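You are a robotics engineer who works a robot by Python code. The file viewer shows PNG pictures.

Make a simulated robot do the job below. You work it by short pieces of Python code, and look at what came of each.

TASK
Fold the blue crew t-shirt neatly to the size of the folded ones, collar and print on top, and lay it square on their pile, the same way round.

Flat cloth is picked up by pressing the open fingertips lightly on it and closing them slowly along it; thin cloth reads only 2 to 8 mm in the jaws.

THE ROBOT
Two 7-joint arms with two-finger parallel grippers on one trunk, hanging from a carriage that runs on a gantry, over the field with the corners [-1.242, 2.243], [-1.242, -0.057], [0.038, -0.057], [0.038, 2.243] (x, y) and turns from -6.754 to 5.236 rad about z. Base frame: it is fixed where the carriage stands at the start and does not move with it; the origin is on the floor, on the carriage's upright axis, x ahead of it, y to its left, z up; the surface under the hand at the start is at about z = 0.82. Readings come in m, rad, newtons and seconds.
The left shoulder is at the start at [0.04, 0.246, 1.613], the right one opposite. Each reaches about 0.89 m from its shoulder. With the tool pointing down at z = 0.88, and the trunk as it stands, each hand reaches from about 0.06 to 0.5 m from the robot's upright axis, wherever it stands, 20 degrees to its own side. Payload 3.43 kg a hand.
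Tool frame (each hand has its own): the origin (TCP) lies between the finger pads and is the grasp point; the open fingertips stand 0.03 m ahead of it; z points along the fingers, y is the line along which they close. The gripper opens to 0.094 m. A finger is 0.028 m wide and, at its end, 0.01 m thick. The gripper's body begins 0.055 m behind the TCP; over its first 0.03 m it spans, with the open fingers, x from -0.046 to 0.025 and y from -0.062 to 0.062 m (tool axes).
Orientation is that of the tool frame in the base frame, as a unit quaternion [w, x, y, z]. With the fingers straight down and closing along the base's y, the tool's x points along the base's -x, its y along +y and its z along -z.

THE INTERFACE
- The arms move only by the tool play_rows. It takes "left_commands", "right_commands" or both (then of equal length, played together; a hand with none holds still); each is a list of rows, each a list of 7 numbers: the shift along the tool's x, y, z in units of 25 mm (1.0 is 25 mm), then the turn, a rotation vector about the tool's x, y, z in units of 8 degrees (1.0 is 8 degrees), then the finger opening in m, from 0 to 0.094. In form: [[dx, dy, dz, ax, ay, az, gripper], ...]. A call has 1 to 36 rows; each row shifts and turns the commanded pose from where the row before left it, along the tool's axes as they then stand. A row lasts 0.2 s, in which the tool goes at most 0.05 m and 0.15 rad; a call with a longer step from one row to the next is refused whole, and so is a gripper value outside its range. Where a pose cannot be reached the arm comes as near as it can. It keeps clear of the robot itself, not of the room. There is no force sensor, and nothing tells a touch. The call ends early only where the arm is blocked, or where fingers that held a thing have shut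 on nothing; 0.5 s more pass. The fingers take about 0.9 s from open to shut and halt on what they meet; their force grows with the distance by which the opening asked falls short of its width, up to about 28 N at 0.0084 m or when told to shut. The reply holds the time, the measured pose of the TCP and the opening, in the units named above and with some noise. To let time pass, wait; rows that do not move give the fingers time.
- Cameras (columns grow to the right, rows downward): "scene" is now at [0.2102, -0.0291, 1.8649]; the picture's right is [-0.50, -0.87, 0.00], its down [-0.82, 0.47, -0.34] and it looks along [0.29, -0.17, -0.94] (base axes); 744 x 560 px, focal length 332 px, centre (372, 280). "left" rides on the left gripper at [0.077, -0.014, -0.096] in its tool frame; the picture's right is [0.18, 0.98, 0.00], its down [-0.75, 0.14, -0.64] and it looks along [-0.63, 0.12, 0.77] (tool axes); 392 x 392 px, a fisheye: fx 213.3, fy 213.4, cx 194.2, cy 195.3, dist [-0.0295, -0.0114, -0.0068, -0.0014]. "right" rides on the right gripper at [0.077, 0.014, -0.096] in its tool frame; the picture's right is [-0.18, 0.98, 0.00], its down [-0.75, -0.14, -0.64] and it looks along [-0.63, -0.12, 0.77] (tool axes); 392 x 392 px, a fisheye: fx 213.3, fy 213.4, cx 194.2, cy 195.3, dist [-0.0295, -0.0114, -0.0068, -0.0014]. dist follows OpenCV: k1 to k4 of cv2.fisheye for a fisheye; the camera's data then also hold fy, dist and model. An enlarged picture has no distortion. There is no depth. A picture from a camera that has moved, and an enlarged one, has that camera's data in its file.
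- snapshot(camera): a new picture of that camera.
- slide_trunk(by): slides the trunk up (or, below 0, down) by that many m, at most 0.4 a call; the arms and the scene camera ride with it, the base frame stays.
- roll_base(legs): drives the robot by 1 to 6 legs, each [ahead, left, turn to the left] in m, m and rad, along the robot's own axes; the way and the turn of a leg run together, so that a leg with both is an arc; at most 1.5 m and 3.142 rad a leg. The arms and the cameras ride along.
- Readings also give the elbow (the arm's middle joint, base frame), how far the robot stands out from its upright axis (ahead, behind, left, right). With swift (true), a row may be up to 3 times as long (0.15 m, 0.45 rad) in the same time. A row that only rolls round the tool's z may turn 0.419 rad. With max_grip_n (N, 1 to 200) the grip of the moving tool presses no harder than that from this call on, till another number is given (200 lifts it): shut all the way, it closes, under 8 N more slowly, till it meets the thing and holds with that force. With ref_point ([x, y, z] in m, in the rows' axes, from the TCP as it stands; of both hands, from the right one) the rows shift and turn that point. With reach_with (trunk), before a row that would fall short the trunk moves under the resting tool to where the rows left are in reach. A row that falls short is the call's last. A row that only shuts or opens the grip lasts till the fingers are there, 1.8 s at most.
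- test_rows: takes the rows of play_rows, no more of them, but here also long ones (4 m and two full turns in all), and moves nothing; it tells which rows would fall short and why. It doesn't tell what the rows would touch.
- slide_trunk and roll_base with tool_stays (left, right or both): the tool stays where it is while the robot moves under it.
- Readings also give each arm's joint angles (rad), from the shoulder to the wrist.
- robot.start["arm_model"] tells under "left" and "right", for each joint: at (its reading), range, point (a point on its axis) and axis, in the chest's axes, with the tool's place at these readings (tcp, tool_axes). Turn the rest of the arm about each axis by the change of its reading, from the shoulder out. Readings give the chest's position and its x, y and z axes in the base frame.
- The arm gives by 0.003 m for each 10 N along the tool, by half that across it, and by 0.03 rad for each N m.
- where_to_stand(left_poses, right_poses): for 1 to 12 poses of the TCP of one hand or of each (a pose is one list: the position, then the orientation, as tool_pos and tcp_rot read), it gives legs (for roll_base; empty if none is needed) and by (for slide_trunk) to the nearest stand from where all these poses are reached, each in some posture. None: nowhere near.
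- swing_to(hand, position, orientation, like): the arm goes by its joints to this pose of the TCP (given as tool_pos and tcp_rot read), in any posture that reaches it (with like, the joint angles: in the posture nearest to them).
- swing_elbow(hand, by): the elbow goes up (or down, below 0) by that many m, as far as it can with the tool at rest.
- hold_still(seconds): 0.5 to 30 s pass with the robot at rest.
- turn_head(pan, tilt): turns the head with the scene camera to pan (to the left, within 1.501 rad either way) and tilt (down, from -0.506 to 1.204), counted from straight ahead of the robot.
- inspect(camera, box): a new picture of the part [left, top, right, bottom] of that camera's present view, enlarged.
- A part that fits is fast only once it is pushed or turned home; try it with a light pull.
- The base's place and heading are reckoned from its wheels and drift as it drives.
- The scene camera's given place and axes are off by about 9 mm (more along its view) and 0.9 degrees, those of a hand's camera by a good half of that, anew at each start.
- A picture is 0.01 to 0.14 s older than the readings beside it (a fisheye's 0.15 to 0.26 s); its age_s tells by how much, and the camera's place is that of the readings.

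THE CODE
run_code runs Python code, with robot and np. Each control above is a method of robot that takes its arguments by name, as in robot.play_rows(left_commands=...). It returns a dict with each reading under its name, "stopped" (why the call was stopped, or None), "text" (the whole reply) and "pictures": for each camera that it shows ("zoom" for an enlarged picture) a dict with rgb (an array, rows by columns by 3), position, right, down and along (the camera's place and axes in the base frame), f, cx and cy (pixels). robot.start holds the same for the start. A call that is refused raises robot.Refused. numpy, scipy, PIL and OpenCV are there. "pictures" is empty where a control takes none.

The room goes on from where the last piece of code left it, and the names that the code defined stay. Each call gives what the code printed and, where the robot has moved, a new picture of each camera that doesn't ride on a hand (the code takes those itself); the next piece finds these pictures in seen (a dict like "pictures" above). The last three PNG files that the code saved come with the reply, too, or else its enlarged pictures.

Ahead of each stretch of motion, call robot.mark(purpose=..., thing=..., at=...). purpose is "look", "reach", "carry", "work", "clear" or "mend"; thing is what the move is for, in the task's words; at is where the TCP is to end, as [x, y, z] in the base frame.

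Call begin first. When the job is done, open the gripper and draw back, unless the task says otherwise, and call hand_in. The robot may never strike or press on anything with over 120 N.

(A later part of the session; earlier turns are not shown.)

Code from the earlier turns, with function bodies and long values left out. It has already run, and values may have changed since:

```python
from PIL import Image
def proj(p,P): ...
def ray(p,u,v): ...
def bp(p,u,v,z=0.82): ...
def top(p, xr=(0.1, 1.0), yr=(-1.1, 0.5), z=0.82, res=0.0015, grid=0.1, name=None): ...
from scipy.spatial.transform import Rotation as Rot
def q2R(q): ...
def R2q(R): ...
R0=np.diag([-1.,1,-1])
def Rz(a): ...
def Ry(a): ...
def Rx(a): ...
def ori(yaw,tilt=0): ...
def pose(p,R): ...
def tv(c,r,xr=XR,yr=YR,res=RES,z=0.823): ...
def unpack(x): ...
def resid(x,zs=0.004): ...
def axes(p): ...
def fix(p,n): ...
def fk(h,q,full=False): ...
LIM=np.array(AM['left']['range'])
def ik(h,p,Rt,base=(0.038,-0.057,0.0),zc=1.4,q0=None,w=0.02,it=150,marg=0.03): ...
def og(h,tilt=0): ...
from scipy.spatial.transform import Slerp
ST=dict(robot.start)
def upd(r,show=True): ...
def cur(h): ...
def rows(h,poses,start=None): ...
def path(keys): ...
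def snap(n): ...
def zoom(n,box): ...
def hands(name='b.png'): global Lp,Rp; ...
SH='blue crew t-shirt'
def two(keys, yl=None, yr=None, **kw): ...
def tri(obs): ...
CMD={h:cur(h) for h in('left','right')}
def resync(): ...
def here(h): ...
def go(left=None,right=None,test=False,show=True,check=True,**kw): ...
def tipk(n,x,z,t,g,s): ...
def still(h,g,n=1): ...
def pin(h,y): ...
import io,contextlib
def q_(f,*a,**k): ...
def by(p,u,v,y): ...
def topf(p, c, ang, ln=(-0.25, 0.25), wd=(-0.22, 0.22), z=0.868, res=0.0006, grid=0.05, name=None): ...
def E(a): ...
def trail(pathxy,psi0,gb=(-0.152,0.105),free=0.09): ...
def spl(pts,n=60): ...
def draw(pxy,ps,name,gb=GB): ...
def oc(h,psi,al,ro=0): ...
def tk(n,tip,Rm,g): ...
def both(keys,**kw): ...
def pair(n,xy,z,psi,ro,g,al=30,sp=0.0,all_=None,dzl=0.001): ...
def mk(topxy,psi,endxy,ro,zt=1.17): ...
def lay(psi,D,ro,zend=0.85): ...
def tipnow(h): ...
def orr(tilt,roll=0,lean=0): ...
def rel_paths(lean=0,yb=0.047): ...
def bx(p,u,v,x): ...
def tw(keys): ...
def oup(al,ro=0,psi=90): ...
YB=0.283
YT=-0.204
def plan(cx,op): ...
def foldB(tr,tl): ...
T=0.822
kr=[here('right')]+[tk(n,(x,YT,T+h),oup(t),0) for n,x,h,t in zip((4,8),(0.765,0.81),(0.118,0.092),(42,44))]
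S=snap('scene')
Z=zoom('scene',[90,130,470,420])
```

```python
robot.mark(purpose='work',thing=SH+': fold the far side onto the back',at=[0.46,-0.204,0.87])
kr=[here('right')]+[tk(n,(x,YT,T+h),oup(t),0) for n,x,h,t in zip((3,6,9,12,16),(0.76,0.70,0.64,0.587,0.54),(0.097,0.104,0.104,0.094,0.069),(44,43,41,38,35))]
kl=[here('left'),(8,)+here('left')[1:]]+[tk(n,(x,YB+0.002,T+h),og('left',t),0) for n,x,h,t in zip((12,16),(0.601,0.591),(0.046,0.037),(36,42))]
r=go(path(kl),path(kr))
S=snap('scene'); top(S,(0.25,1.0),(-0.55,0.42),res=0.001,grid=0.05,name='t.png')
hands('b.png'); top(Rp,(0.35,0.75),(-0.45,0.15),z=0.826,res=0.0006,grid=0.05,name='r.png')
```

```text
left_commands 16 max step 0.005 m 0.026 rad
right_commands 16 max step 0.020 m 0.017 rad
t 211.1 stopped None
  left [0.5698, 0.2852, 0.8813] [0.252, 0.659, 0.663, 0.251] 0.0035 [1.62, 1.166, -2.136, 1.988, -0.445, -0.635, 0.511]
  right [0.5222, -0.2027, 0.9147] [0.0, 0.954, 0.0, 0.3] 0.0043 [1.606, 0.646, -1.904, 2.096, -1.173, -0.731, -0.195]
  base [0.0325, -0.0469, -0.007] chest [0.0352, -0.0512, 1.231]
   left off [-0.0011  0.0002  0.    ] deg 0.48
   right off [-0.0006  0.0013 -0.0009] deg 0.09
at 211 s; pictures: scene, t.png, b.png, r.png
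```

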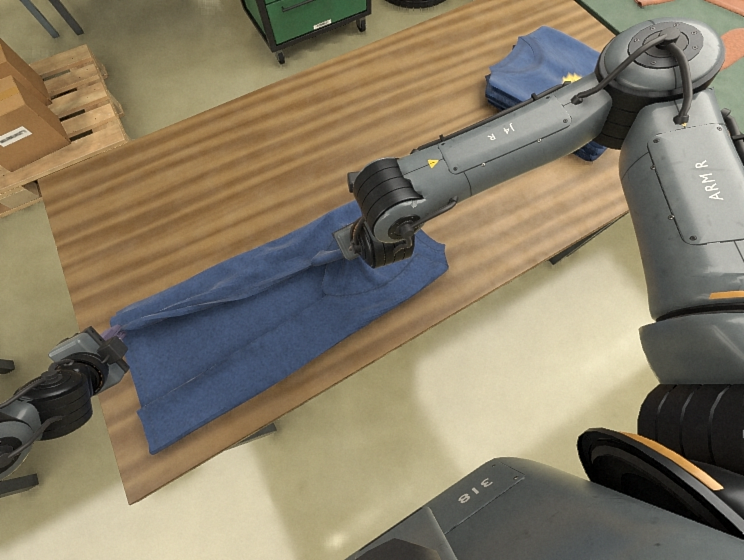

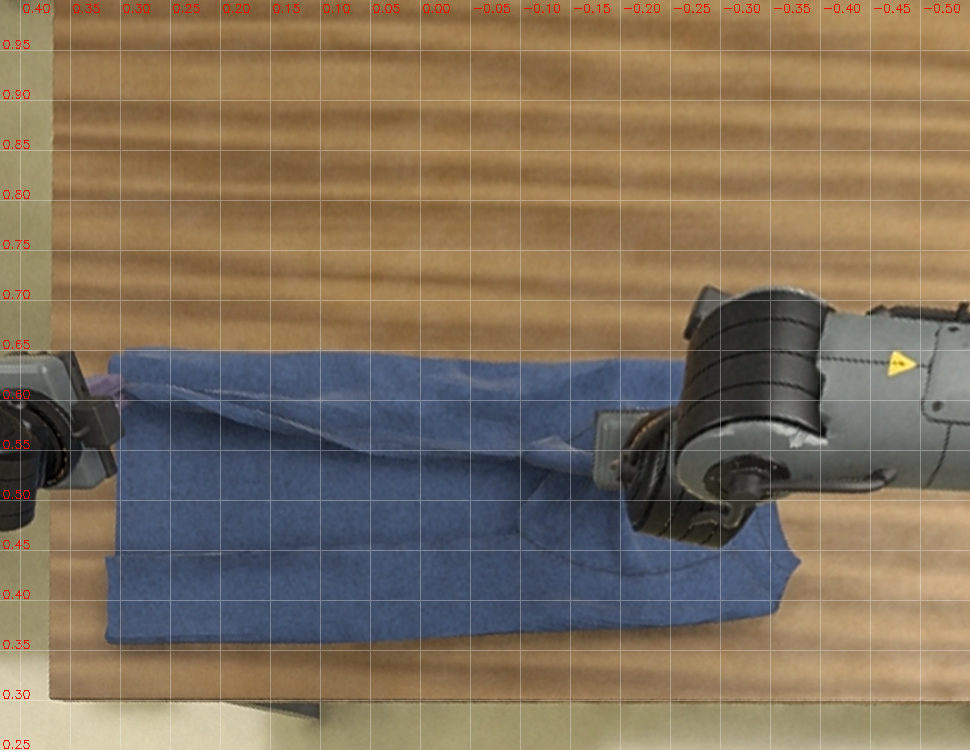

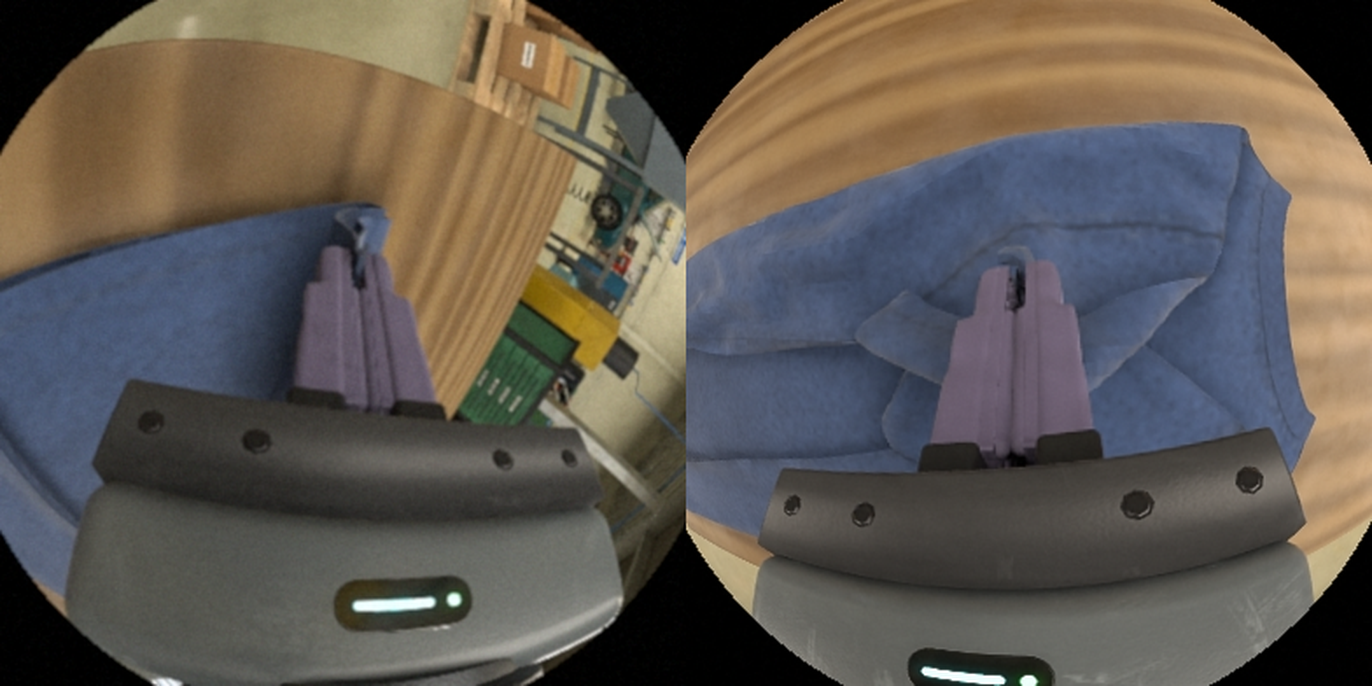

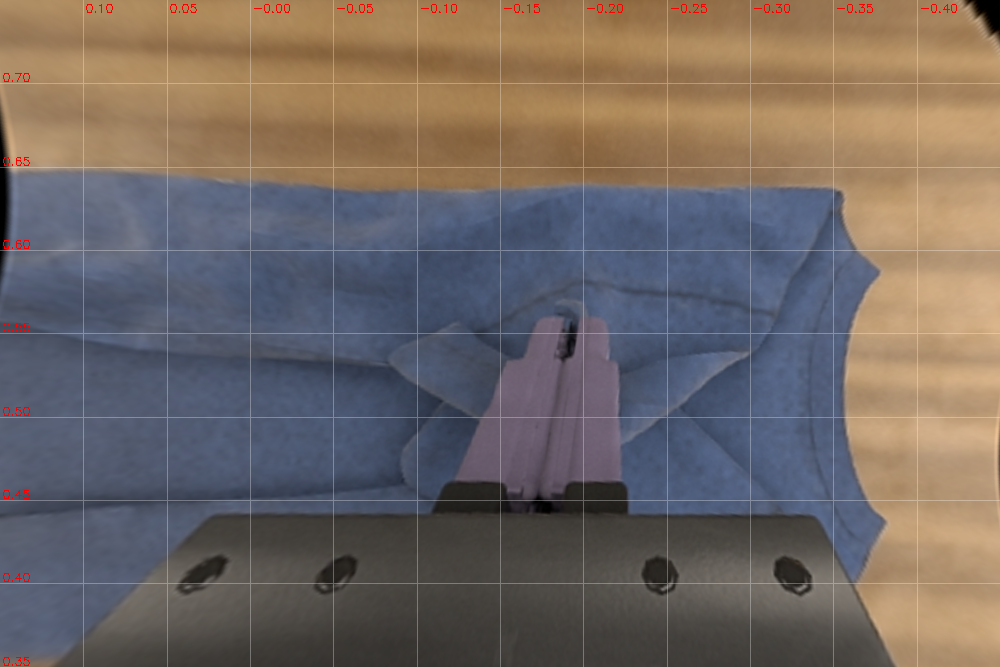

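```python
kr=[here('right')]+[tk(n,(x,YT,T+h),oup(t),0) for n,x,h,t in zip((3,6),(0.505,0.474),(0.047,0.028),(35,35))]
kl=[here('left')]+[tk(n,(x,YB+0.003,T+h),og('left',t),0) for n,x,h,t in zip((3,6),(0.574,0.559),(0.028,0.021),(44,45))]
r=go(path(kl),path(kr))
S=snap('scene'); top(S,(0.25,0.8),(-0.55,0.42),res=0.001,grid=0.05,name='t.png')
hands('b.png'); top(Rp,(0.35,0.75),(-0.45,0.15),z=0.826,res=0.0006,grid=0.05,name='r.png')
```

```text
left_commands 6 max step 0.007 m 0.012 rad
right_commands 6 max step 0.014 m 0.000 rad
t 212.9 stopped None
  left [0.5367, 0.2856, 0.8642] [0.268, 0.653, 0.655, 0.269] 0.0035 [1.496, 1.25, -2.129, 2.068, -0.241, -0.731, 0.339]
  right [0.4564, -0.2028, 0.8739] [0.0, 0.954, 0.0, 0.301] 0.0043 [1.506, 0.621, -1.976, 2.222, -1.229, -0.915, -0.023]
  base [0.0325, -0.0469, -0.007] chest [0.0352, -0.0512, 1.2318]
   left off [-0.0011 -0.0004 -0.    ] deg 0.40
   right off [-0.0004  0.0012 -0.0007] deg 0.02
at 213 s; pictures: scene, t.png, b.png, r.png
```

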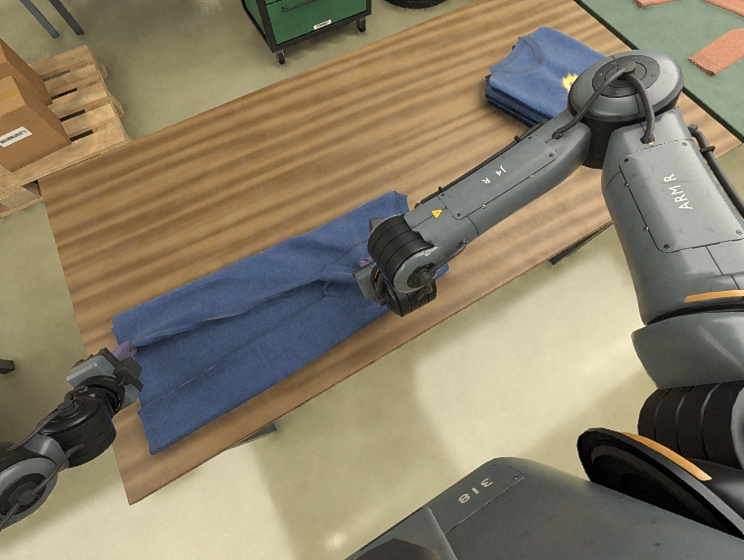

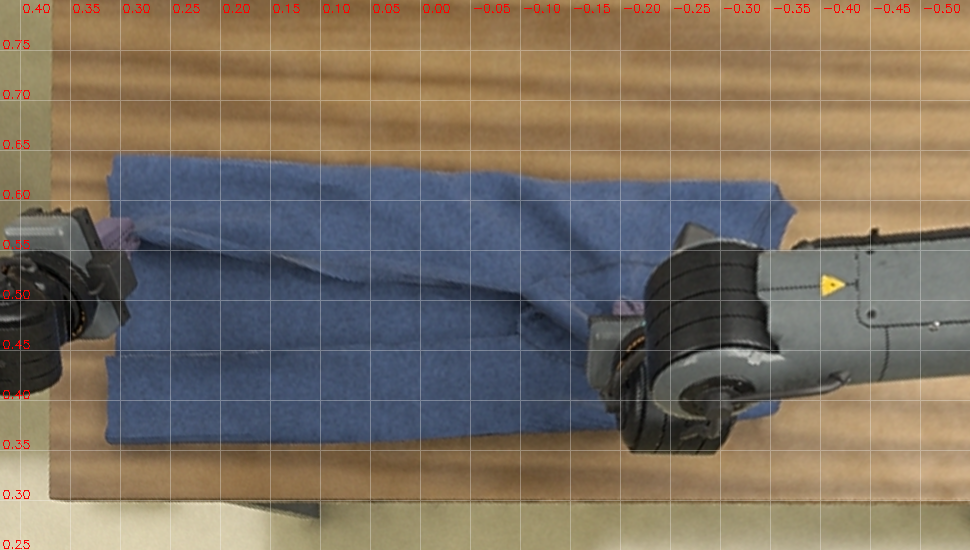

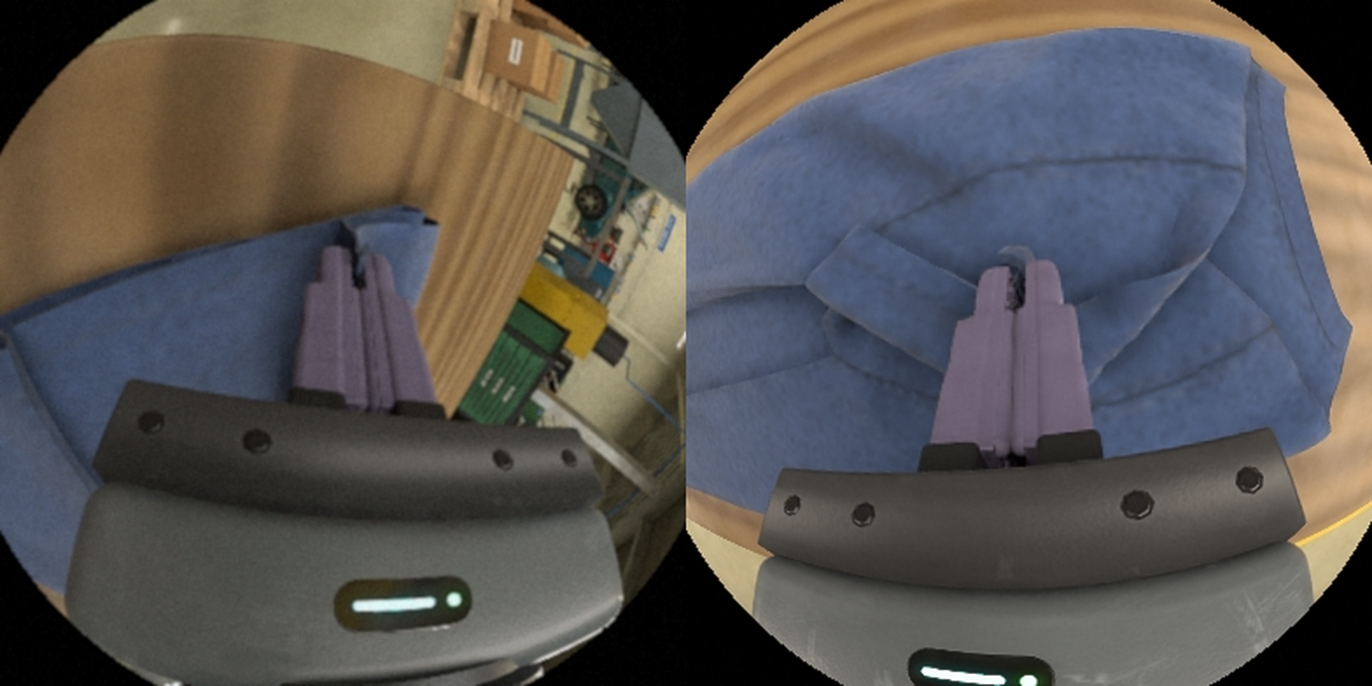

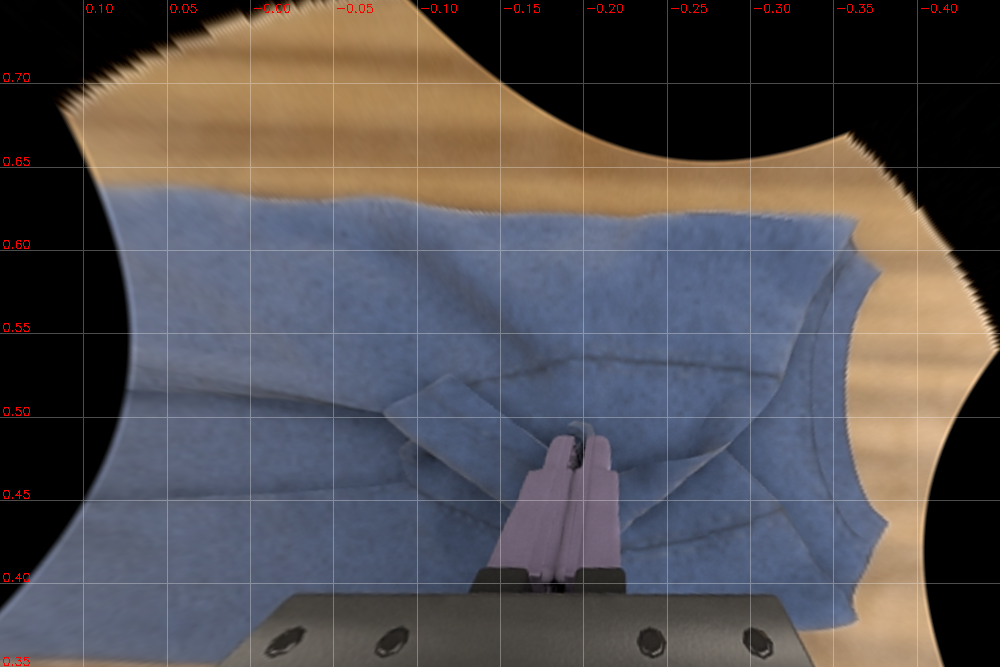

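```python
kl=[here('left'),tk(3,(0.535,YB+0.003,T+0.020),og('left',45),0)]
r=go(path(kl),None,show=False)
robot.mark(purpose='clear',thing=SH+': let go of the far side',at=[0.45,-0.22,0.92])
kl=[here('left'),tk(3,(0.535,YB+0.003,T+0.023),og('left',45),0.02),tk(6,(0.508,YB+0.003,T+0.028),og('left',45),0.026),tk(9,(0.48,YB-0.005,T+0.07),og('left',42),0.04)]
kr=[here('right'),tk(3,(0.474,YT,T+0.030),oup(35),0.03),tk(6,(0.462,YT,T+0.05),oup(35),0.05),tk(9,(0.47,YT-0.02,T+0.10),oup(33),0.06)]
r=go(path(kl),path(kr))
S=snap('scene'); top(S,(0.25,0.8),(-0.55,0.42),res=0.001,grid=0.05,name='t.png')
hands('b.png'); top(Rp,(0.33,0.75),(-0.45,0.15),z=0.826,res=0.0006,grid=0.05,name='r.png')
```

```text
left_commands 3 max step 0.008 m 0.000 rad
   left off [-0.0009 -0.0008 -0.0005] deg 0.40
left_commands 9 max step 0.022 m 0.017 rad
right_commands 9 max step 0.023 m 0.012 rad
t 226.2 stopped None
  left [0.4597, 0.2779, 0.9146] [0.254, 0.659, 0.66, 0.254] 0.0398 [1.571, 1.464, -2.066, 2.363, -0.504, -0.806, 0.436]
  right [0.4519, -0.2228, 0.9465] [-0.001, 0.958, 0.001, 0.286] 0.0601 [1.789, 0.67, -2.016, 2.372, -1.283, -0.675, 0.093]
  base [0.0325, -0.0469, -0.007] chest [0.035, -0.0512, 1.2316]
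   left off [-0.0002 -0.0001  0.0003] deg 0.15
   right off [-0.0018  0.0012 -0.0007] deg 0.29
at 226 s; pictures: scene, t.png, b.png, r.png
```

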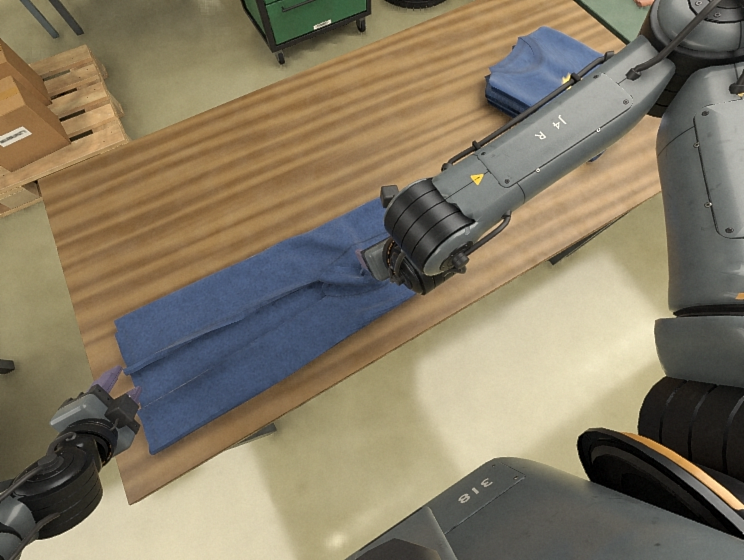

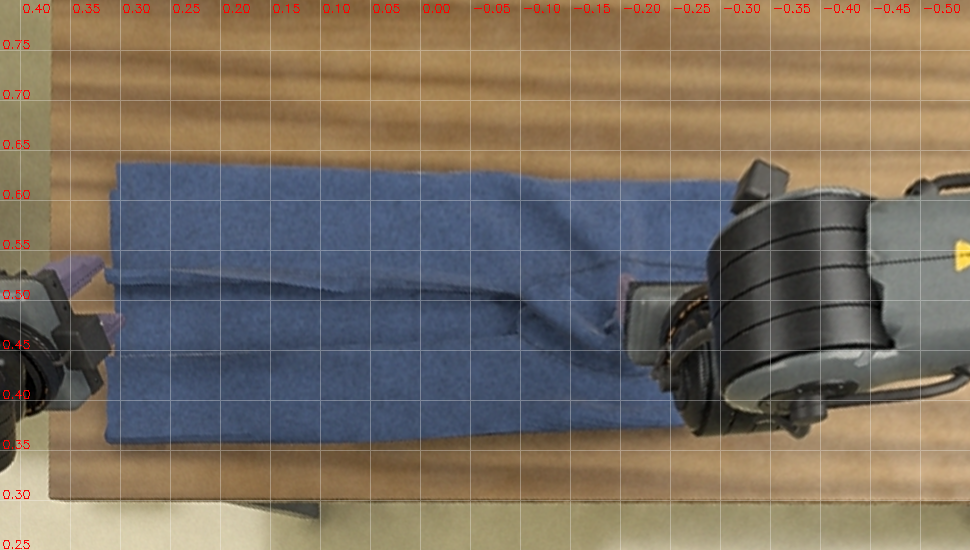

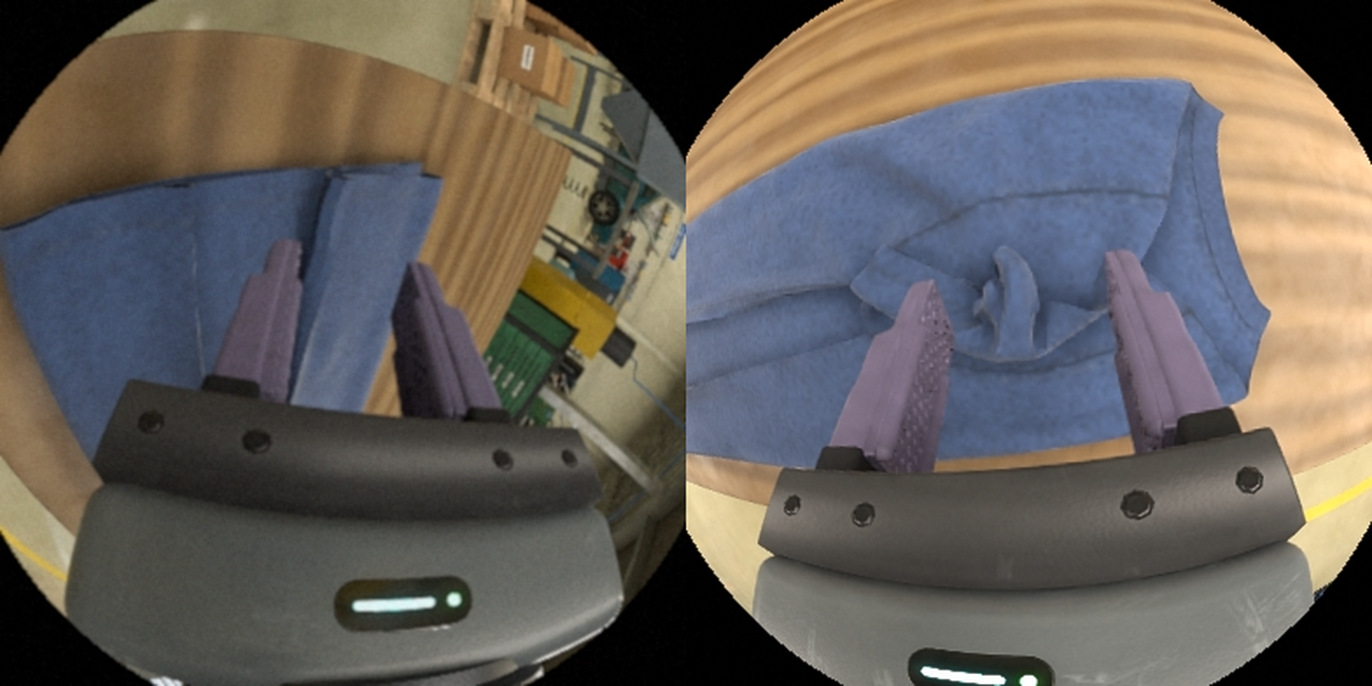

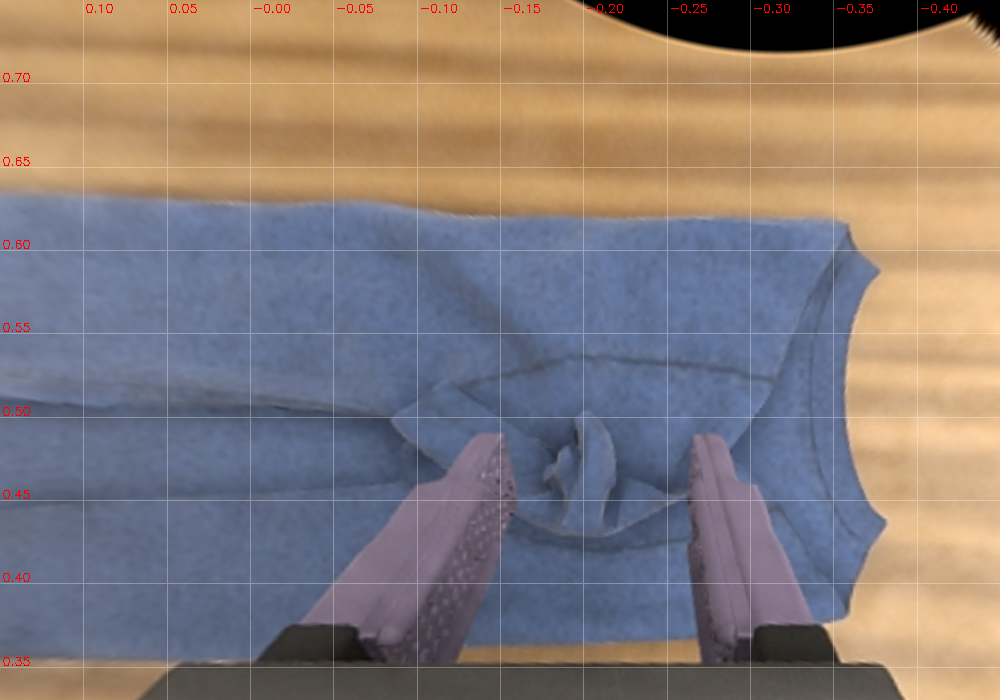

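```python
print(ST['stands out'], ST['trunk travel left (down, up)'])
def mar(q): return np.min(np.minimum(q-LIM[:,0],LIM[:,1]-q))
XL,XR,YS=0.408,0.614,-0.347
for hd in (0,-0.2,-0.35):
  for zc in (1.23,1.30,1.36):
    for al in (25,40):
        Rl=oc('left',90,al); Rr=oc('right',90,30)
        ql=np.array(ST['left_joint angles']); qr=np.array(ST['right_joint angles'])
        pl_=path([here('left'),tk(12,(XL,YS,0.826),Rl,0.05)])
        for p_,R_,_ in pl_: ql,e,el=ik('left',p_,R_,(0.038,-0.057,hd),zc,ql)
        qr,e2,el2=ik('right',tk(0,(XR,YS,0.826),Rr,0)[1],Rr,(0.038,-0.057,hd),zc,qr)
        print(hd,zc,al,'L',ql.round(2),'%.3f'%e,el.round(2),'R',qr.round(2),'%.3f'%e2,el2.round(2))
for al in (25,40):
    Rl=oc('left',90,al); Rr=oc('right',90,30)
    r=robot.where_to_stand(left_poses=[pose(tk(0,(XL,YS,0.826),Rl,0)[1],Rl)],right_poses=[pose(tk(0,(XR,YS,0.826),Rr,0)[1],Rr)]); print(al,r['text'])
```

```text
[0.47, 0.09, 0.65, 0.51] [-0.384, 0.397]
0 1.23 25 L [ 0.98 -0.37 -1.46  1.25 -1.44 -1.06  2.97] 0.072 [0.33 0.04 1.06] R [ 1.6   0.89 -2.08  1.79 -0.72 -0.47 -0.81] 0.000 [ 0.31 -0.55  1.22]
0 1.23 40 L [ 0.69 -0.37 -1.58  1.29  0.   -1.63  1.58] 0.018 [0.27 0.04 1.  ] R [ 1.6   0.89 -2.08  1.79 -0.72 -0.47 -0.81] 0.000 [ 0.31 -0.55  1.22]
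0 1.3 25 L [ 0.52 -0.37 -1.37  1.16 -0.09 -1.49  1.48] 0.026 [0.24 0.04 1.04] R [ 1.47  0.82 -2.14  1.66 -0.54 -0.48 -0.87] 0.000 [ 0.33 -0.53  1.26]
0 1.3 40 L [ 0.65 -0.37 -1.68  1.15  0.05 -1.48  1.62] 0.023 [0.26 0.04 1.06] R [ 1.47  0.82 -2.14  1.66 -0.54 -0.48 -0.87] 0.000 [ 0.33 -0.53  1.26]
0 1.36 25 L [ 0.48 -0.37 -1.42  1.02  0.05 -1.36  1.38] 0.034 [0.24 0.04 1.1 ] R [ 1.36  0.74 -2.19  1.51 -0.4  -0.46 -0.91] 0.000 [ 0.34 -0.51  1.29]
0 1.36 40 L [ 0.57 -0.37 -1.74  1.01  0.28 -1.35  1.45] 0.034 [0.25 0.04 1.11] R [ 1.36  0.74 -2.19  1.51 -0.4  -0.46 -0.91] 0.000 [ 0.34 -0.51  1.29]
-0.2 1.23 25 L [ 0.98 -0.37 -1.36  1.06 -1.44 -1.12  2.97] 0.041 [ 0.35 -0.02  1.06] R [ 1.56  0.6  -2.03  1.59 -0.73 -0.38 -0.86] 0.000 [ 0.28 -0.53  1.21]
-0.2 1.23 40 L [ 0.69 -0.35 -1.29  1.22 -0.85 -1.75  2.31] 0.000 [ 0.29 -0.01  1.  ] R [ 1.56  0.6  -2.03  1.59 -0.73 -0.38 -0.86] 0.000 [ 0.28 -0.53  1.21]
-0.2 1.3 25 L [ 0.56 -0.31 -1.24  1.15 -0.2  -1.57  1.64] 0.000 [0.27 0.01 1.04] R [ 1.44  0.53 -2.09  1.46 -0.57 -0.39 -0.92] 0.000 [ 0.29 -0.51  1.25]
-0.2 1.3 40 L [ 0.61 -0.37 -1.67  1.05  0.75 -1.53  1.08] 0.000 [ 0.27 -0.01  1.05] R [ 1.44  0.53 -2.09  1.46 -0.57 -0.39 -0.92] 0.000 [ 0.29 -0.51  1.25]
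-0.2 1.36 25 L [ 0.49 -0.37 -1.32  0.95  0.29 -1.39  1.23] 0.000 [ 0.24 -0.    1.09] R [ 1.34  0.46 -2.14  1.31 -0.45 -0.37 -0.96] 0.000 [ 0.3  -0.49  1.27]
-0.2 1.36 40 L [ 0.58 -0.37 -1.66  0.9   0.36 -1.4   1.47] 0.000 [ 0.26 -0.01  1.1 ] R [ 1.34  0.46 -2.14  1.31 -0.45 -0.37 -0.96] 0.000 [ 0.3  -0.49  1.27]
code8:17: RuntimeWarning: divide by zero encountered in scalar divide
  dq*=min(1,0.3/np.abs(dq).max()); q=np.clip(q+dq,LIM[:,0]+marg,LIM[:,1]-marg)
-0.35 1.23 25 L [ 2.65  2.54 -2.54  2.48 -1.44 -0.24  2.01] 0.499 [0.13 0.39 0.98] R [ 1.54  0.38 -2.    1.43 -0.73 -0.3  -0.92] 0.000 [ 0.26 -0.51  1.21]
-0.35 1.23 40 L [ 2.47  2.54 -2.54  2.48 -1.11 -0.3   1.7 ] 0.506 [0.14 0.39 0.98] R [ 1.54  0.38 -2.    1.43 -0.73 -0.3  -0.92] 0.000 [ 0.26 -0.51  1.21]
-0.35 1.3 25 L [ 0.53 -0.32 -1.34  1.1   1.09 -1.59  0.58] 0.000 [ 0.27 -0.02  1.03] R [ 1.42  0.32 -2.06  1.29 -0.59 -0.31 -0.98] 0.000 [ 0.27 -0.49  1.24]
-0.35 1.3 40 L [ 0.67 -0.24 -1.67  1.16  0.83 -1.64  1.1 ] 0.000 [ 0.31 -0.01  1.05] R [ 1.42  0.32 -2.06  1.29 -0.59 -0.31 -0.98] 0.000 [ 0.27 -0.49  1.24]
-0.35 1.36 25 L [ 0.43 -0.32 -1.24  0.99  0.79 -1.39  0.81] 0.000 [ 0.25 -0.01  1.08] R [ 1.31  0.25 -2.12  1.13 -0.48 -0.27 -1.02] 0.000 [ 0.27 -0.47  1.26]
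-0.35 1.36 40 L [ 0.46 -0.37 -1.51  0.84  1.02 -1.3   0.84] 0.000 [ 0.24 -0.03  1.09] R [ 1.31  0.25 -2.12  1.13 -0.48 -0.27 -1.02] 0.000 [ 0.27 -0.47  1.26]
25 legs: [[-0.0783, -0.0065, 0.0], [0.0, 0.0, -0.524]]
by: -0.1
40 legs: [[-0.0783, -0.0065, 0.0], [0.0, 0.0, -0.524]]
by: -0.1
at 226 s; pictures: scene
```

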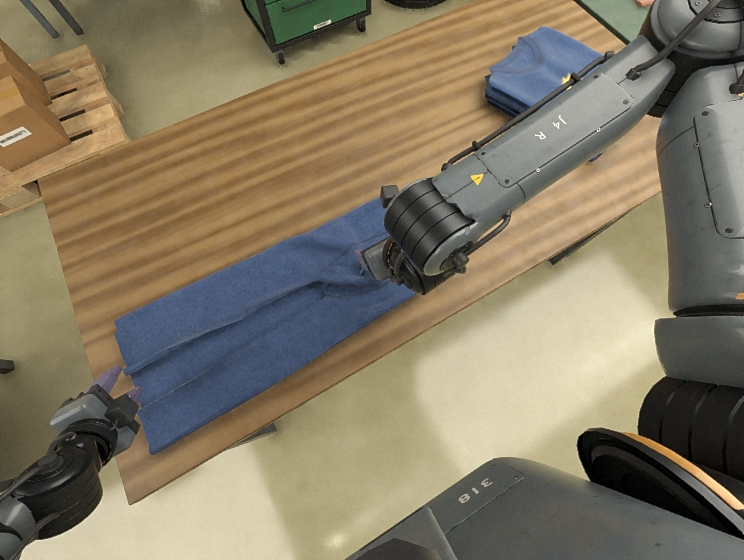

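```python
import warnings; warnings.filterwarnings('ignore')
def follow(h,q,pp,base,zc):
    worst=0; mm=9
    for p_,R_,_ in pp:
        q2,e,el=ik(h,p_,R_,base,zc,q); 
        if np.all(np.isfinite(q2)): q=q2
        worst=max(worst,e); mm=min(mm,mar(q))
    return q,worst,el
def key(h,n,x,y,z,al,ro,g=0): return tk(n,(x,y,z),oc(h,90,al,ro),g)
for hd in (-0.3,-0.4):
  for zc in (1.23,1.30):
    for al in (30,40):
        B=(0.038,-0.057,hd); dz=zc-1.2316
        Rb=Rz(np.degrees(hd+0.007))
        def moved(h):
            p,Rm=CMD[h]; return (0,Rb@(p-np.array([0.0325,-0.0469,0]))+np.array([0.038,-0.057,dz]),Rb@Rm,0)
        out=[]
        for h,x,a in (('left',XL,al),('right',XR,30)):
            q=np.array(ST[h+'_joint angles'])
            k0=key(h,16,x,YS,0.88,a,0); k1=key(h,19,x,YS,0.826,a,0)
            q,w1,el=follow(h,q,path([moved(h),k0,k1]),B,zc); qa=q.copy(); ela=el
            q,w2,el=follow(h,q,path([(0,)+k1[1:],key(h,8,x,-0.2,0.96,a,-20)]),B,zc); qb=q.copy()
            q,w3,el=follow(h,q,path([key(h,0,x,-0.2,0.96,a,-20),key(h,8,x,-0.09,0.85,a,-40)]),B,zc)
            print(hd,zc,al,h[0],'%.3f %.3f %.3f'%(w1,w2,w3),qa.round(2),ela.round(2),qb.round(2),q.round(2),el.round(2))
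```

```text
-0.3 1.23 30 l 0.076 0.066 0.000 [ 0.88 -0.37 -1.26  1.01 -1.44 -1.38  2.97] [ 0.33 -0.05  1.04] [ 0.05 -0.23 -0.55  2.26 -0.98 -1.97  1.74] [ 0.52  0.98 -1.51  2.41  0.32 -1.    1.84] [0.33 0.39 1.05]
-0.3 1.23 30 r 0.000 0.000 0.017 [ 1.56  0.45 -2.03  1.49 -0.72 -0.32 -0.88] [ 0.27 -0.51  1.21] [ 1.77 -0.07 -1.9   1.39 -1.35 -0.36 -0.49] [ 0.93 -0.37 -1.26  0.87 -0.69 -1.68 -1.83] [ 0.29 -0.23  1.06]
-0.3 1.23 40 l 0.077 0.000 0.028 [ 0.65 -0.3  -1.18  1.27 -0.96 -1.82  2.4 ] [ 0.3  -0.01  0.99] [ 0.24  0.01 -0.79  2.26 -0.93 -1.97  2.04] [ 1.61  0.4  -2.54  2.39  0.16 -1.42  2.97] [0.49 0.18 1.22]
-0.3 1.23 40 r 0.000 0.000 0.017 [ 1.56  0.45 -2.03  1.49 -0.72 -0.32 -0.88] [ 0.27 -0.51  1.21] [ 1.77 -0.07 -1.9   1.39 -1.35 -0.36 -0.49] [ 0.93 -0.37 -1.26  0.87 -0.69 -1.68 -1.83] [ 0.29 -0.23  1.06]
-0.3 1.3 30 l 0.046 0.020 0.000 [ 0.83 -0.37 -1.32  0.94 -1.32 -1.38  2.88] [ 0.32 -0.05  1.1 ] [ 0.02 -0.19 -0.48  2.13 -1.42 -1.86  2.17] [ 1.25  0.65 -2.53  2.21  0.8  -0.96  2.15] [0.45 0.27 1.19]
-0.3 1.3 30 r 0.000 0.000 0.003 [ 1.44  0.39 -2.09  1.35 -0.58 -0.33 -0.94] [ 0.28 -0.5   1.24] [ 1.62 -0.09 -1.93  1.32 -1.28 -0.48 -0.53] [ 0.85 -0.37 -1.47  0.77 -0.03 -1.53 -2.3 ] [ 0.27 -0.23  1.1 ]
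-0.3 1.3 40 l 0.055 0.000 0.047 [ 0.79 -0.36 -1.43  0.99 -1.16 -1.52  2.83] [ 0.32 -0.04  1.09] [ 0.19  0.   -0.75  2.11 -1.43 -1.91  2.52] [ 1.45  0.34 -2.54  2.21  0.18 -1.39  2.97] [0.48 0.16 1.24]
-0.3 1.3 40 r 0.000 0.000 0.003 [ 1.44  0.39 -2.09  1.35 -0.58 -0.33 -0.94] [ 0.28 -0.5   1.24] [ 1.62 -0.09 -1.93  1.32 -1.28 -0.48 -0.53] [ 0.85 -0.37 -1.47  0.77 -0.03 -1.53 -2.3 ] [ 0.27 -0.23  1.1 ]
-0.4 1.23 30 l 0.090 0.000 0.000 [ 0.83 -0.37 -1.14  0.94 -1.44 -1.52  2.97] [ 0.33 -0.07  1.03] [ 0.08 -0.08 -0.57  2.33 -0.76 -1.97  1.7 ] [ 1.29  0.81 -2.53  2.45  0.99 -1.05  1.91] [0.47 0.28 1.14]
-0.4 1.23 30 r 0.000 0.000 0.017 [ 1.55  0.3  -2.02  1.37 -0.71 -0.27 -0.92] [ 0.26 -0.5   1.21] [ 1.77 -0.2  -1.9   1.28 -1.31 -0.33 -0.58] [ 0.89 -0.37 -1.43  0.97 -0.02 -1.65 -2.42] [ 0.26 -0.25  1.04]
-0.4 1.23 40 l 0.091 0.000 0.036 [ 0.64 -0.16 -1.22  1.43 -0.59 -1.85  2.14] [ 0.33 -0.    0.97] [ 0.34  0.21 -0.9   2.33 -0.58 -1.97  1.97] [ 1.58  0.49 -2.54  2.44  0.16 -1.49  2.97] [0.51 0.17 1.21]
-0.4 1.23 40 r 0.000 0.000 0.017 [ 1.55  0.3  -2.02  1.37 -0.71 -0.27 -0.92] [ 0.26 -0.5   1.21] [ 1.77 -0.2  -1.9   1.28 -1.31 -0.33 -0.58] [ 0.89 -0.37 -1.43  0.97 -0.02 -1.65 -2.42] [ 0.26 -0.25  1.04]
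-0.4 1.3 30 l 0.060 0.017 0.000 [ 0.78 -0.3  -1.2   1.   -1.44 -1.48  2.97] [ 0.33 -0.05  1.08] [-0.03 -0.18 -0.41  2.2  -1.42 -1.88  2.16] [ 1.16  0.73 -2.53  2.24  1.01 -0.96  1.97] [0.47 0.26 1.17]
-0.4 1.3 30 r 0.000 0.000 0.026 [ 1.43  0.24 -2.08  1.23 -0.58 -0.27 -0.98] [ 0.26 -0.48  1.24] [ 1.62 -0.21 -1.94  1.21 -1.23 -0.45 -0.62] [ 0.82 -0.37 -1.53  0.86  0.06 -1.51 -2.4 ] [ 0.25 -0.25  1.1 ]
-0.4 1.3 40 l 0.067 0.000 0.104 [ 0.76 -0.3  -1.31  1.02 -1.33 -1.61  2.97] [ 0.33 -0.05  1.08] [ 0.13  0.04 -0.68  2.18 -1.4  -1.94  2.51] [ 0.12  0.51 -0.73  2.37 -1.44 -1.59  2.97] [0.28 0.27 1.  ]
-0.4 1.3 40 r 0.000 0.000 0.026 [ 1.43  0.24 -2.08  1.23 -0.58 -0.27 -0.98] [ 0.26 -0.48  1.24] [ 1.62 -0.21 -1.94  1.21 -1.23 -0.45 -0.62] [ 0.82 -0.37 -1.53  0.86  0.06 -1.51 -2.4 ] [ 0.25 -0.25  1.1 ]
at 226 s; pictures: none, as the robot has not moved
```

```python
def asif(k,base,zc):
    # key in the world with the robot at base/zc -> the same relative pose with the robot where it is now
    b0=ST['robot x, y, heading']; Rb=Rz(np.degrees(b0[2]-base[2]))
    p=Rb@(np.array(k[1])-np.array([base[0],base[1],zc]))+np.array([b0[0],b0[1],ST['chest position'][2]])
    return (k[0],p,Rb@k[2],k[3])
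def ocs(al,ro,up): return Rx(ro)@Ry(-al)@(Rz(180) if up else np.eye(3))@R0
def seq(x,al,up,B,zc,ro1=-15,ro2=-30,y1=-0.21,y2=-0.10,al2=None):
    al2=al if al2 is None else al2
    ks=[tk(16,(x,YS,0.88),ocs(al,0,up),0.05),tk(19,(x,YS,0.826),ocs(al,0,up),0.05),tk(27,(x,y1,0.96),ocs(al2,ro1,up),0.0),tk(35,(x,y2,0.85),ocs(al2,ro2,up),0.0)]
    return [asif(k,B,zc) for k in ks]
def T_(kl,kr):
    with contextlib.redirect_stdout(io.StringIO()):
        r=robot.test_rows(left_commands=rows('left',path([here('left')]+kl),CMD['left']),right_commands=rows('right',path([here('right')]+kr),CMD['right']))
    return r['text'][:330].replace('\n',' ')
for hd in (-0.3,-0.45):
  for zc in (1.23,1.32):
    B=(0.038,-0.057,hd)
    print(hd,zc,'X   ',T_(seq(XL,35,False,B,zc),seq(XR,30,True,B,zc)))
    print(hd,zc,'N dn',T_(seq(XR,22,False,B,zc),seq(XL,30,True,B,zc,al2=22)))
    print(hd,zc,'N up',T_(seq(XR,22,True,B,zc),seq(XL,30,True,B,zc,al2=22)))
```

```text
-0.3 1.23 X    left hand would fall short: row 7, 8, 9, 10, 11, 12, 13, 14, 15, 16, 17, 18, 19, 20, 21, 22, 23, 24, 25, 26, 27, 28, 29, 30, 31, 32, 33, 34, 35 (row 7: joint 5, 7 at its end (1 is at the shoulder); short by 0.006 m and 0.017 rad; another posture of the arm reaches the last pose; with reach_with the robot looks for a place from w
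-0.3 1.23 N dn right hand would fall short: row 33, 34, 35 (row 33: joint 2, 5 at its end (1 is at the shoulder); short by 0.007 m and 0.017 rad; the last pose is in reach with the trunk moved by 0.1 m; with reach_with the robot looks for a place from which the rows are in reach)
-0.3 1.23 N up left hand would fall short: row 32 (row 32: the arm would meet the robot's body; short by 0.012 m and 0.017 rad; another posture of the arm reaches the last pose; with reach_with the robot looks for a place from which the rows are in reach) right hand would fall short: row 32, 33, 34, 35 (row 32: the arm would meet the other arm
-0.3 1.32 X    left hand would fall short: row 8, 9, 10, 11, 12, 13, 14, 15, 16, 17, 18, 19, 20, 21, 22, 23, 24, 25, 26, 27, 28, 29, 30, 31, 32, 33, 34, 35 (row 8: joint 5, 7 at its end (1 is at the shoulder); short by 0.035 m and 0.122 rad; another posture of the arm reaches the last pose; with reach_with the robot looks for a place from whic
-0.3 1.32 N dn left hand would fall short: row 19 (row 19: joint 2 at its end (1 is at the shoulder); short by 0.007 m and 0.0 rad; another posture of the arm reaches the last pose; with reach_with the robot looks for a place from which the rows are in reach) right hand would fall short: row 33, 34, 35 (row 33: joint 2, 5 at its end (1 is at t
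-0.3 1.32 N up left hand would fall short: row 19 (row 19: joint 2 at its end (1 is at the shoulder); short by 0.006 m and 0.0 rad; another posture of the arm reaches the last pose; with reach_with the robot looks for a place from which the rows are in reach) right hand would fall short: row 33, 34, 35 (row 33: joint 2, 5 at its end (1 is at t
-0.45 1.23 X    left hand would fall short: row 7, 8, 9, 10, 11, 12, 13, 14, 15, 16, 25, 26 (row 7: joint 5, 7 at its end (1 is at the shoulder); short by 0.011 m and 0.052 rad; another posture of the arm reaches the last pose; with reach_with the robot looks for a place from which the rows are in reach) right hand would fall short: row 25, 26 
-0.45 1.23 N dn left hand would fall short: row 24, 25, 26 (row 24: joint 5, 7 at its end (1 is at the shoulder); short by 0.024 m and 0.017 rad; another posture of the arm reaches the last pose; with reach_with the robot looks for a place from which the rows are in reach) right hand would fall short: row 32, 33, 34, 35 (row 32: joint 2, 5 at i
-0.45 1.23 N up right hand would fall short: row 32, 33, 34, 35 (row 32: joint 2, 5 at its end (1 is at the shoulder); short by 0.01 m and 0.017 rad; the last pose is in reach with the trunk moved by 0.05 m; with reach_with the robot looks for a place from which the rows are in reach)
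-0.45 1.32 X    left hand would fall short: row 7, 8, 9, 10, 11, 12, 13, 14, 15, 16, 25, 26 (row 7: joint 5, 7 at its end (1 is at the shoulder); short by 0.011 m and 0.035 rad; another posture of the arm reaches the last pose; with reach_with the robot looks for a place from which the rows are in reach) right hand would fall short: row 24, 25,
-0.45 1.32 N dn right hand would fall short: row 32, 33, 34, 35 (row 32: joint 2, 5 at its end (1 is at the shoulder); short by 0.019 m and 0.035 rad; another posture of the arm reaches the last pose; with reach_with the robot looks for a place from which the rows are in reach)
-0.45 1.32 N up right hand would fall short: row 32, 33, 34, 35 (row 32: joint 2, 5 at its end (1 is at the shoulder); short by 0.019 m and 0.035 rad; another posture of the arm reaches the last pose; with reach_with the robot looks for a place from which the rows are in reach)
at 226 s; pictures: scene
```

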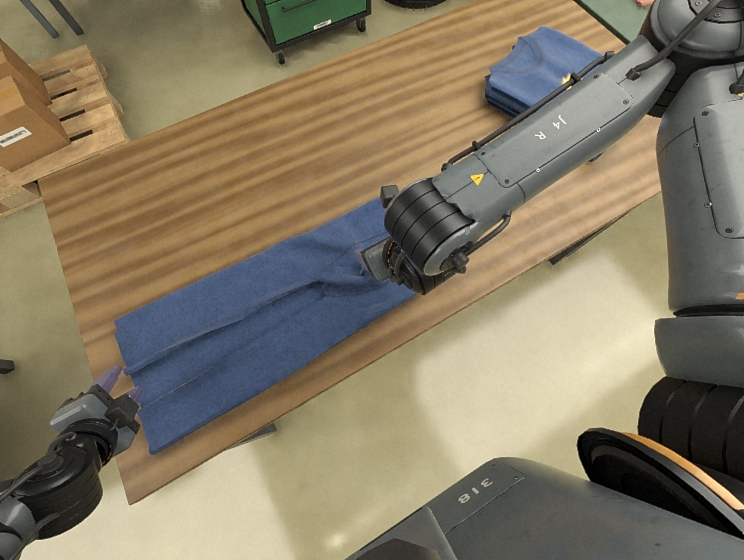

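```python
def seq2(x,al,up,B,zc,al2,ro2,y2):
    ks=[tk(14,(x,YS,0.88),ocs(al,4,up),0.05),tk(17,(x,YS,0.826),ocs(al,4,up),0.05),tk(25,(x,-0.20,0.955),ocs(al2,-12,up),0.0),tk(35,(x,y2,0.85),ocs(al2,ro2,up),0.0)]
    return [asif(k,B,zc) for k in ks]
import re
def short(t): return ' | '.join(m[:95] for m in re.findall(r'((?:left|right) hand would fall short: .*?);',t)) or t[:40]
def T2(kl,kr):
    with contextlib.redirect_stdout(io.StringIO()):
        r=robot.test_rows(left_commands=rows('left',path([here('left')]+kl),CMD['left']),right_commands=rows('right',path([here('right')]+kr),CMD['right']))
    return short(r['text'].replace('\n',' ').replace('hand would fall short','hand would fall short').replace(' (1 is at the shoulder)',''))
for hd in (-0.3,-0.36,-0.42):
  for zc in (1.23,1.29):
    for aR,aL in ((25,22),(12,18)):
      for up in (True,False):
        B=(0.038,-0.057,hd)
        print(hd,zc,aR,aL,up,T2(seq2(0.611,22,up,B,zc,aL,-35,-0.10),seq2(0.41,25,True,B,zc,aR,-35,-0.10)))
```

```text
-0.3 1.23 25 22 True left hand would fall short: row 34, 35 (row 34: joint 2, 7 at its end | right hand would fall short: row 30, 31, 32, 33, 34, 35 (row 30: the arm would meet the other a
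-0.3 1.23 25 22 False left hand would fall short: row 31, 35 (row 31: the arm would meet the robot's body | right hand would fall short: row 30, 31, 32, 33, 34, 35 (row 30: the arm would meet the other a
-0.3 1.23 12 18 True left hand would fall short: row 34, 35 (row 34: joint 2, 7 at its end | right hand would fall short: row 29, 30, 31, 32, 33, 34, 35 (row 29: the arm would meet the oth
-0.3 1.23 12 18 False right hand would fall short: row 29, 30, 31, 32, 33, 34, 35 (row 29: the arm would meet the oth
-0.3 1.29 25 22 True left hand would fall short: row 17, 30 (row 17: joint 2 at its end | right hand would fall short: row 30, 31, 32, 33, 34, 35 (row 30: the arm would meet the other a
-0.3 1.29 25 22 False left hand would fall short: row 17, 30 (row 17: joint 2 at its end | right hand would fall short: row 30, 31, 32, 33, 34, 35 (row 30: the arm would meet the other a
-0.3 1.29 12 18 True left hand would fall short: row 17, 34, 35 (row 17: joint 2 at its end | right hand would fall short: row 29, 30, 31, 32, 33, 34, 35 (row 29: the arm would meet the oth
-0.3 1.29 12 18 False left hand would fall short: row 17, 29, 33, 34, 35 (row 17: joint 2 at its end | right hand would fall short: row 29, 30, 31, 32, 33, 34, 35 (row 29: the arm would meet the oth
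-0.36 1.23 25 22 True left hand would fall short: row 31, 34, 35 (row 31: the arm would meet the other arm | right hand would fall short: row 30, 31, 32, 33, 34, 35 (row 30: the arm would meet the other a
-0.36 1.23 25 22 False left hand would fall short: row 31, 32, 35 (row 31: the arm would meet the robot's body | right hand would fall short: row 30, 31, 32, 33, 34, 35 (row 30: the arm would meet the other a
-0.36 1.23 12 18 True left hand would fall short: row 30, 31, 34, 35 (row 30: the arm would meet the robot's body | right hand would fall short: row 29, 30, 31, 32, 33, 34, 35 (row 29: the arm would meet the oth
-0.36 1.23 12 18 False left hand would fall short: row 23, 24, 25, 26 (row 23: joint 5, 7 at its end | right hand would fall short: row 32, 33, 34, 35 (row 32: joint 2, 5 at its end
-0.36 1.29 25 22 True left hand would fall short: row 30, 31 (row 30: the arm would meet the other arm | right hand would fall short: row 30, 31, 32, 33, 34, 35 (row 30: the arm would meet the other a
-0.36 1.29 25 22 False right hand would fall short: row 31, 32, 33, 34, 35 (row 31: joint 2, 5 at its end
-0.36 1.29 12 18 True left hand would fall short: row 29, 33, 34, 35 (row 29: the arm would meet the robot's body | right hand would fall short: row 29, 30, 31, 32, 33, 34, 35 (row 29: the arm would meet the oth
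-0.36 1.29 12 18 False right hand would fall short: row 31, 32, 33, 34, 35 (row 31: joint 2, 5 at its end
-0.42 1.23 25 22 True right hand would fall short: row 31, 32, 33, 34, 35 (row 31: joint 2, 5 at its end
-0.42 1.23 25 22 False left hand would fall short: row 22, 23, 24, 25, 26, 27, 28, 29 (row 22: joint 5, 7 at its end | right hand would fall short: row 31, 32, 33, 34, 35 (row 31: joint 2, 5 at its end
-0.42 1.23 12 18 True right hand would fall short: row 31, 32, 33, 34, 35 (row 31: joint 2, 5 at its end
-0.42 1.23 12 18 False left hand would fall short: row 22, 23, 24, 25, 26, 27, 28 (row 22: joint 5, 7 at its end | right hand would fall short: row 31, 32, 33, 34, 35 (row 31: joint 2, 5 at its end
-0.42 1.29 25 22 True right hand would fall short: row 30, 31, 32, 33, 34, 35 (row 30: joint 2, 5 at its end
-0.42 1.29 25 22 False left hand would fall short: row 24, 25 (row 24: joint 5, 7 at its end | right hand would fall short: row 30, 31, 32, 33, 34, 35 (row 30: joint 2, 5 at its end
-0.42 1.29 12 18 True right hand would fall short: row 31, 32, 33, 34, 35 (row 31: joint 2, 5 at its end
-0.42 1.29 12 18 False right hand would fall short: row 31, 32, 33, 34, 35 (row 31: joint 2, 5 at its end
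at 226 s; pictures: scene
```

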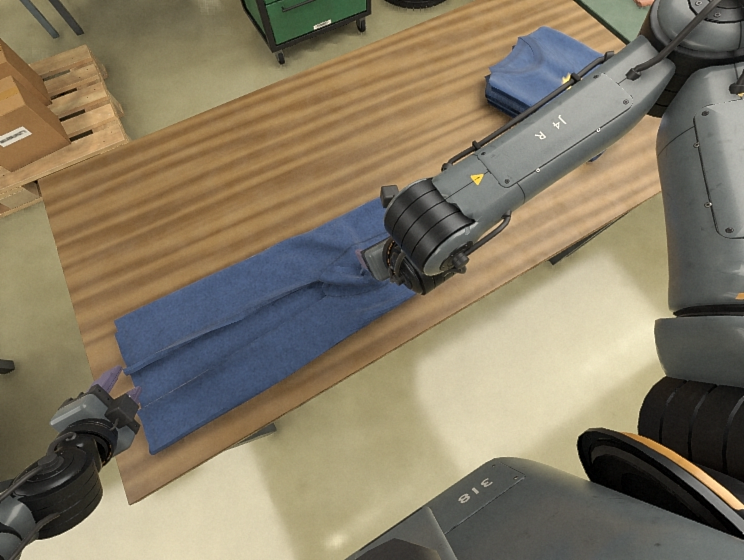

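```python
robot.mark(purpose='reach',thing=SH+': both shoulder corners, for the half fold',at=[0.60,-0.35,0.855])
r=robot.roll_base(legs=[[0.004,-0.009,-0.413]]); upd(r); resync()
XN,XF=0.410,0.611
kl=[here('left'),tk(14,(XF,-0.35,0.872),ocs(22,4,True),0.054)]
kr=[here('right'),tk(8,(XN,-0.35,0.885),ocs(25,4,True),0.054),tk(14,(XN,-0.35,0.872),ocs(25,4,True),0.054)]
print(tipnow('left'),tipnow('right'))
kl=[here('left'),tk(7,(0.61,-0.14,0.915),Slerp([0,1],Rot.from_matrix([CMD['left'][1],ocs(22,4,True)]))(0.5).as_matrix(),0.05),kl[1]]
print(q_(go,path(kl),path(kr),test=True))
r=go(path(kl),path(kr))
S=snap('scene'); top(S,(0.25,0.8),(-0.55,0.42),res=0.001,grid=0.05,name='t.png')
hands('b.png')
```

```text
t 227.9 stopped None
  left [0.5559, 0.0761, 0.9142] [0.3, 0.78, 0.513, 0.197] 0.0398 [1.569, 1.463, -2.068, 2.363, -0.504, -0.808, 0.436]
  right [0.3498, -0.3799, 0.9459] [0.057, 0.938, -0.194, 0.28] 0.0601 [1.787, 0.668, -2.018, 2.372, -1.283, -0.677, 0.094]
  base [0.0356, -0.058, -0.413] chest [0.0355, -0.0569, 1.2317]
[0.5743 0.0681 0.8919] [ 0.3649 -0.3864  0.9208]
every row is in reach
left_commands 14 max step 0.033 m 0.095 rad
right_commands 14 max step 0.012 m 0.055 rad
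t 231.9 stopped None
  left [0.5997, -0.3512, 0.8998] [-0.036, 0.981, -0.006, 0.189] 0.053 [1.417, -0.412, -1.529, 0.258, -1.325, -0.503, -0.555]
  right [0.3973, -0.3517, 0.8995] [-0.034, 0.975, -0.006, 0.218] 0.0542 [1.656, 0.74, -1.99, 2.131, -0.888, -0.44, -0.714]
  base [0.0356, -0.0581, -0.413] chest [0.0356, -0.0567, 1.2319]
   left off [-0.0001  0.0007  0.0001] deg 0.29
   right off [-0.      0.0002  0.0004] deg 0.27
at 232 s; pictures: scene, t.png, b.png
```

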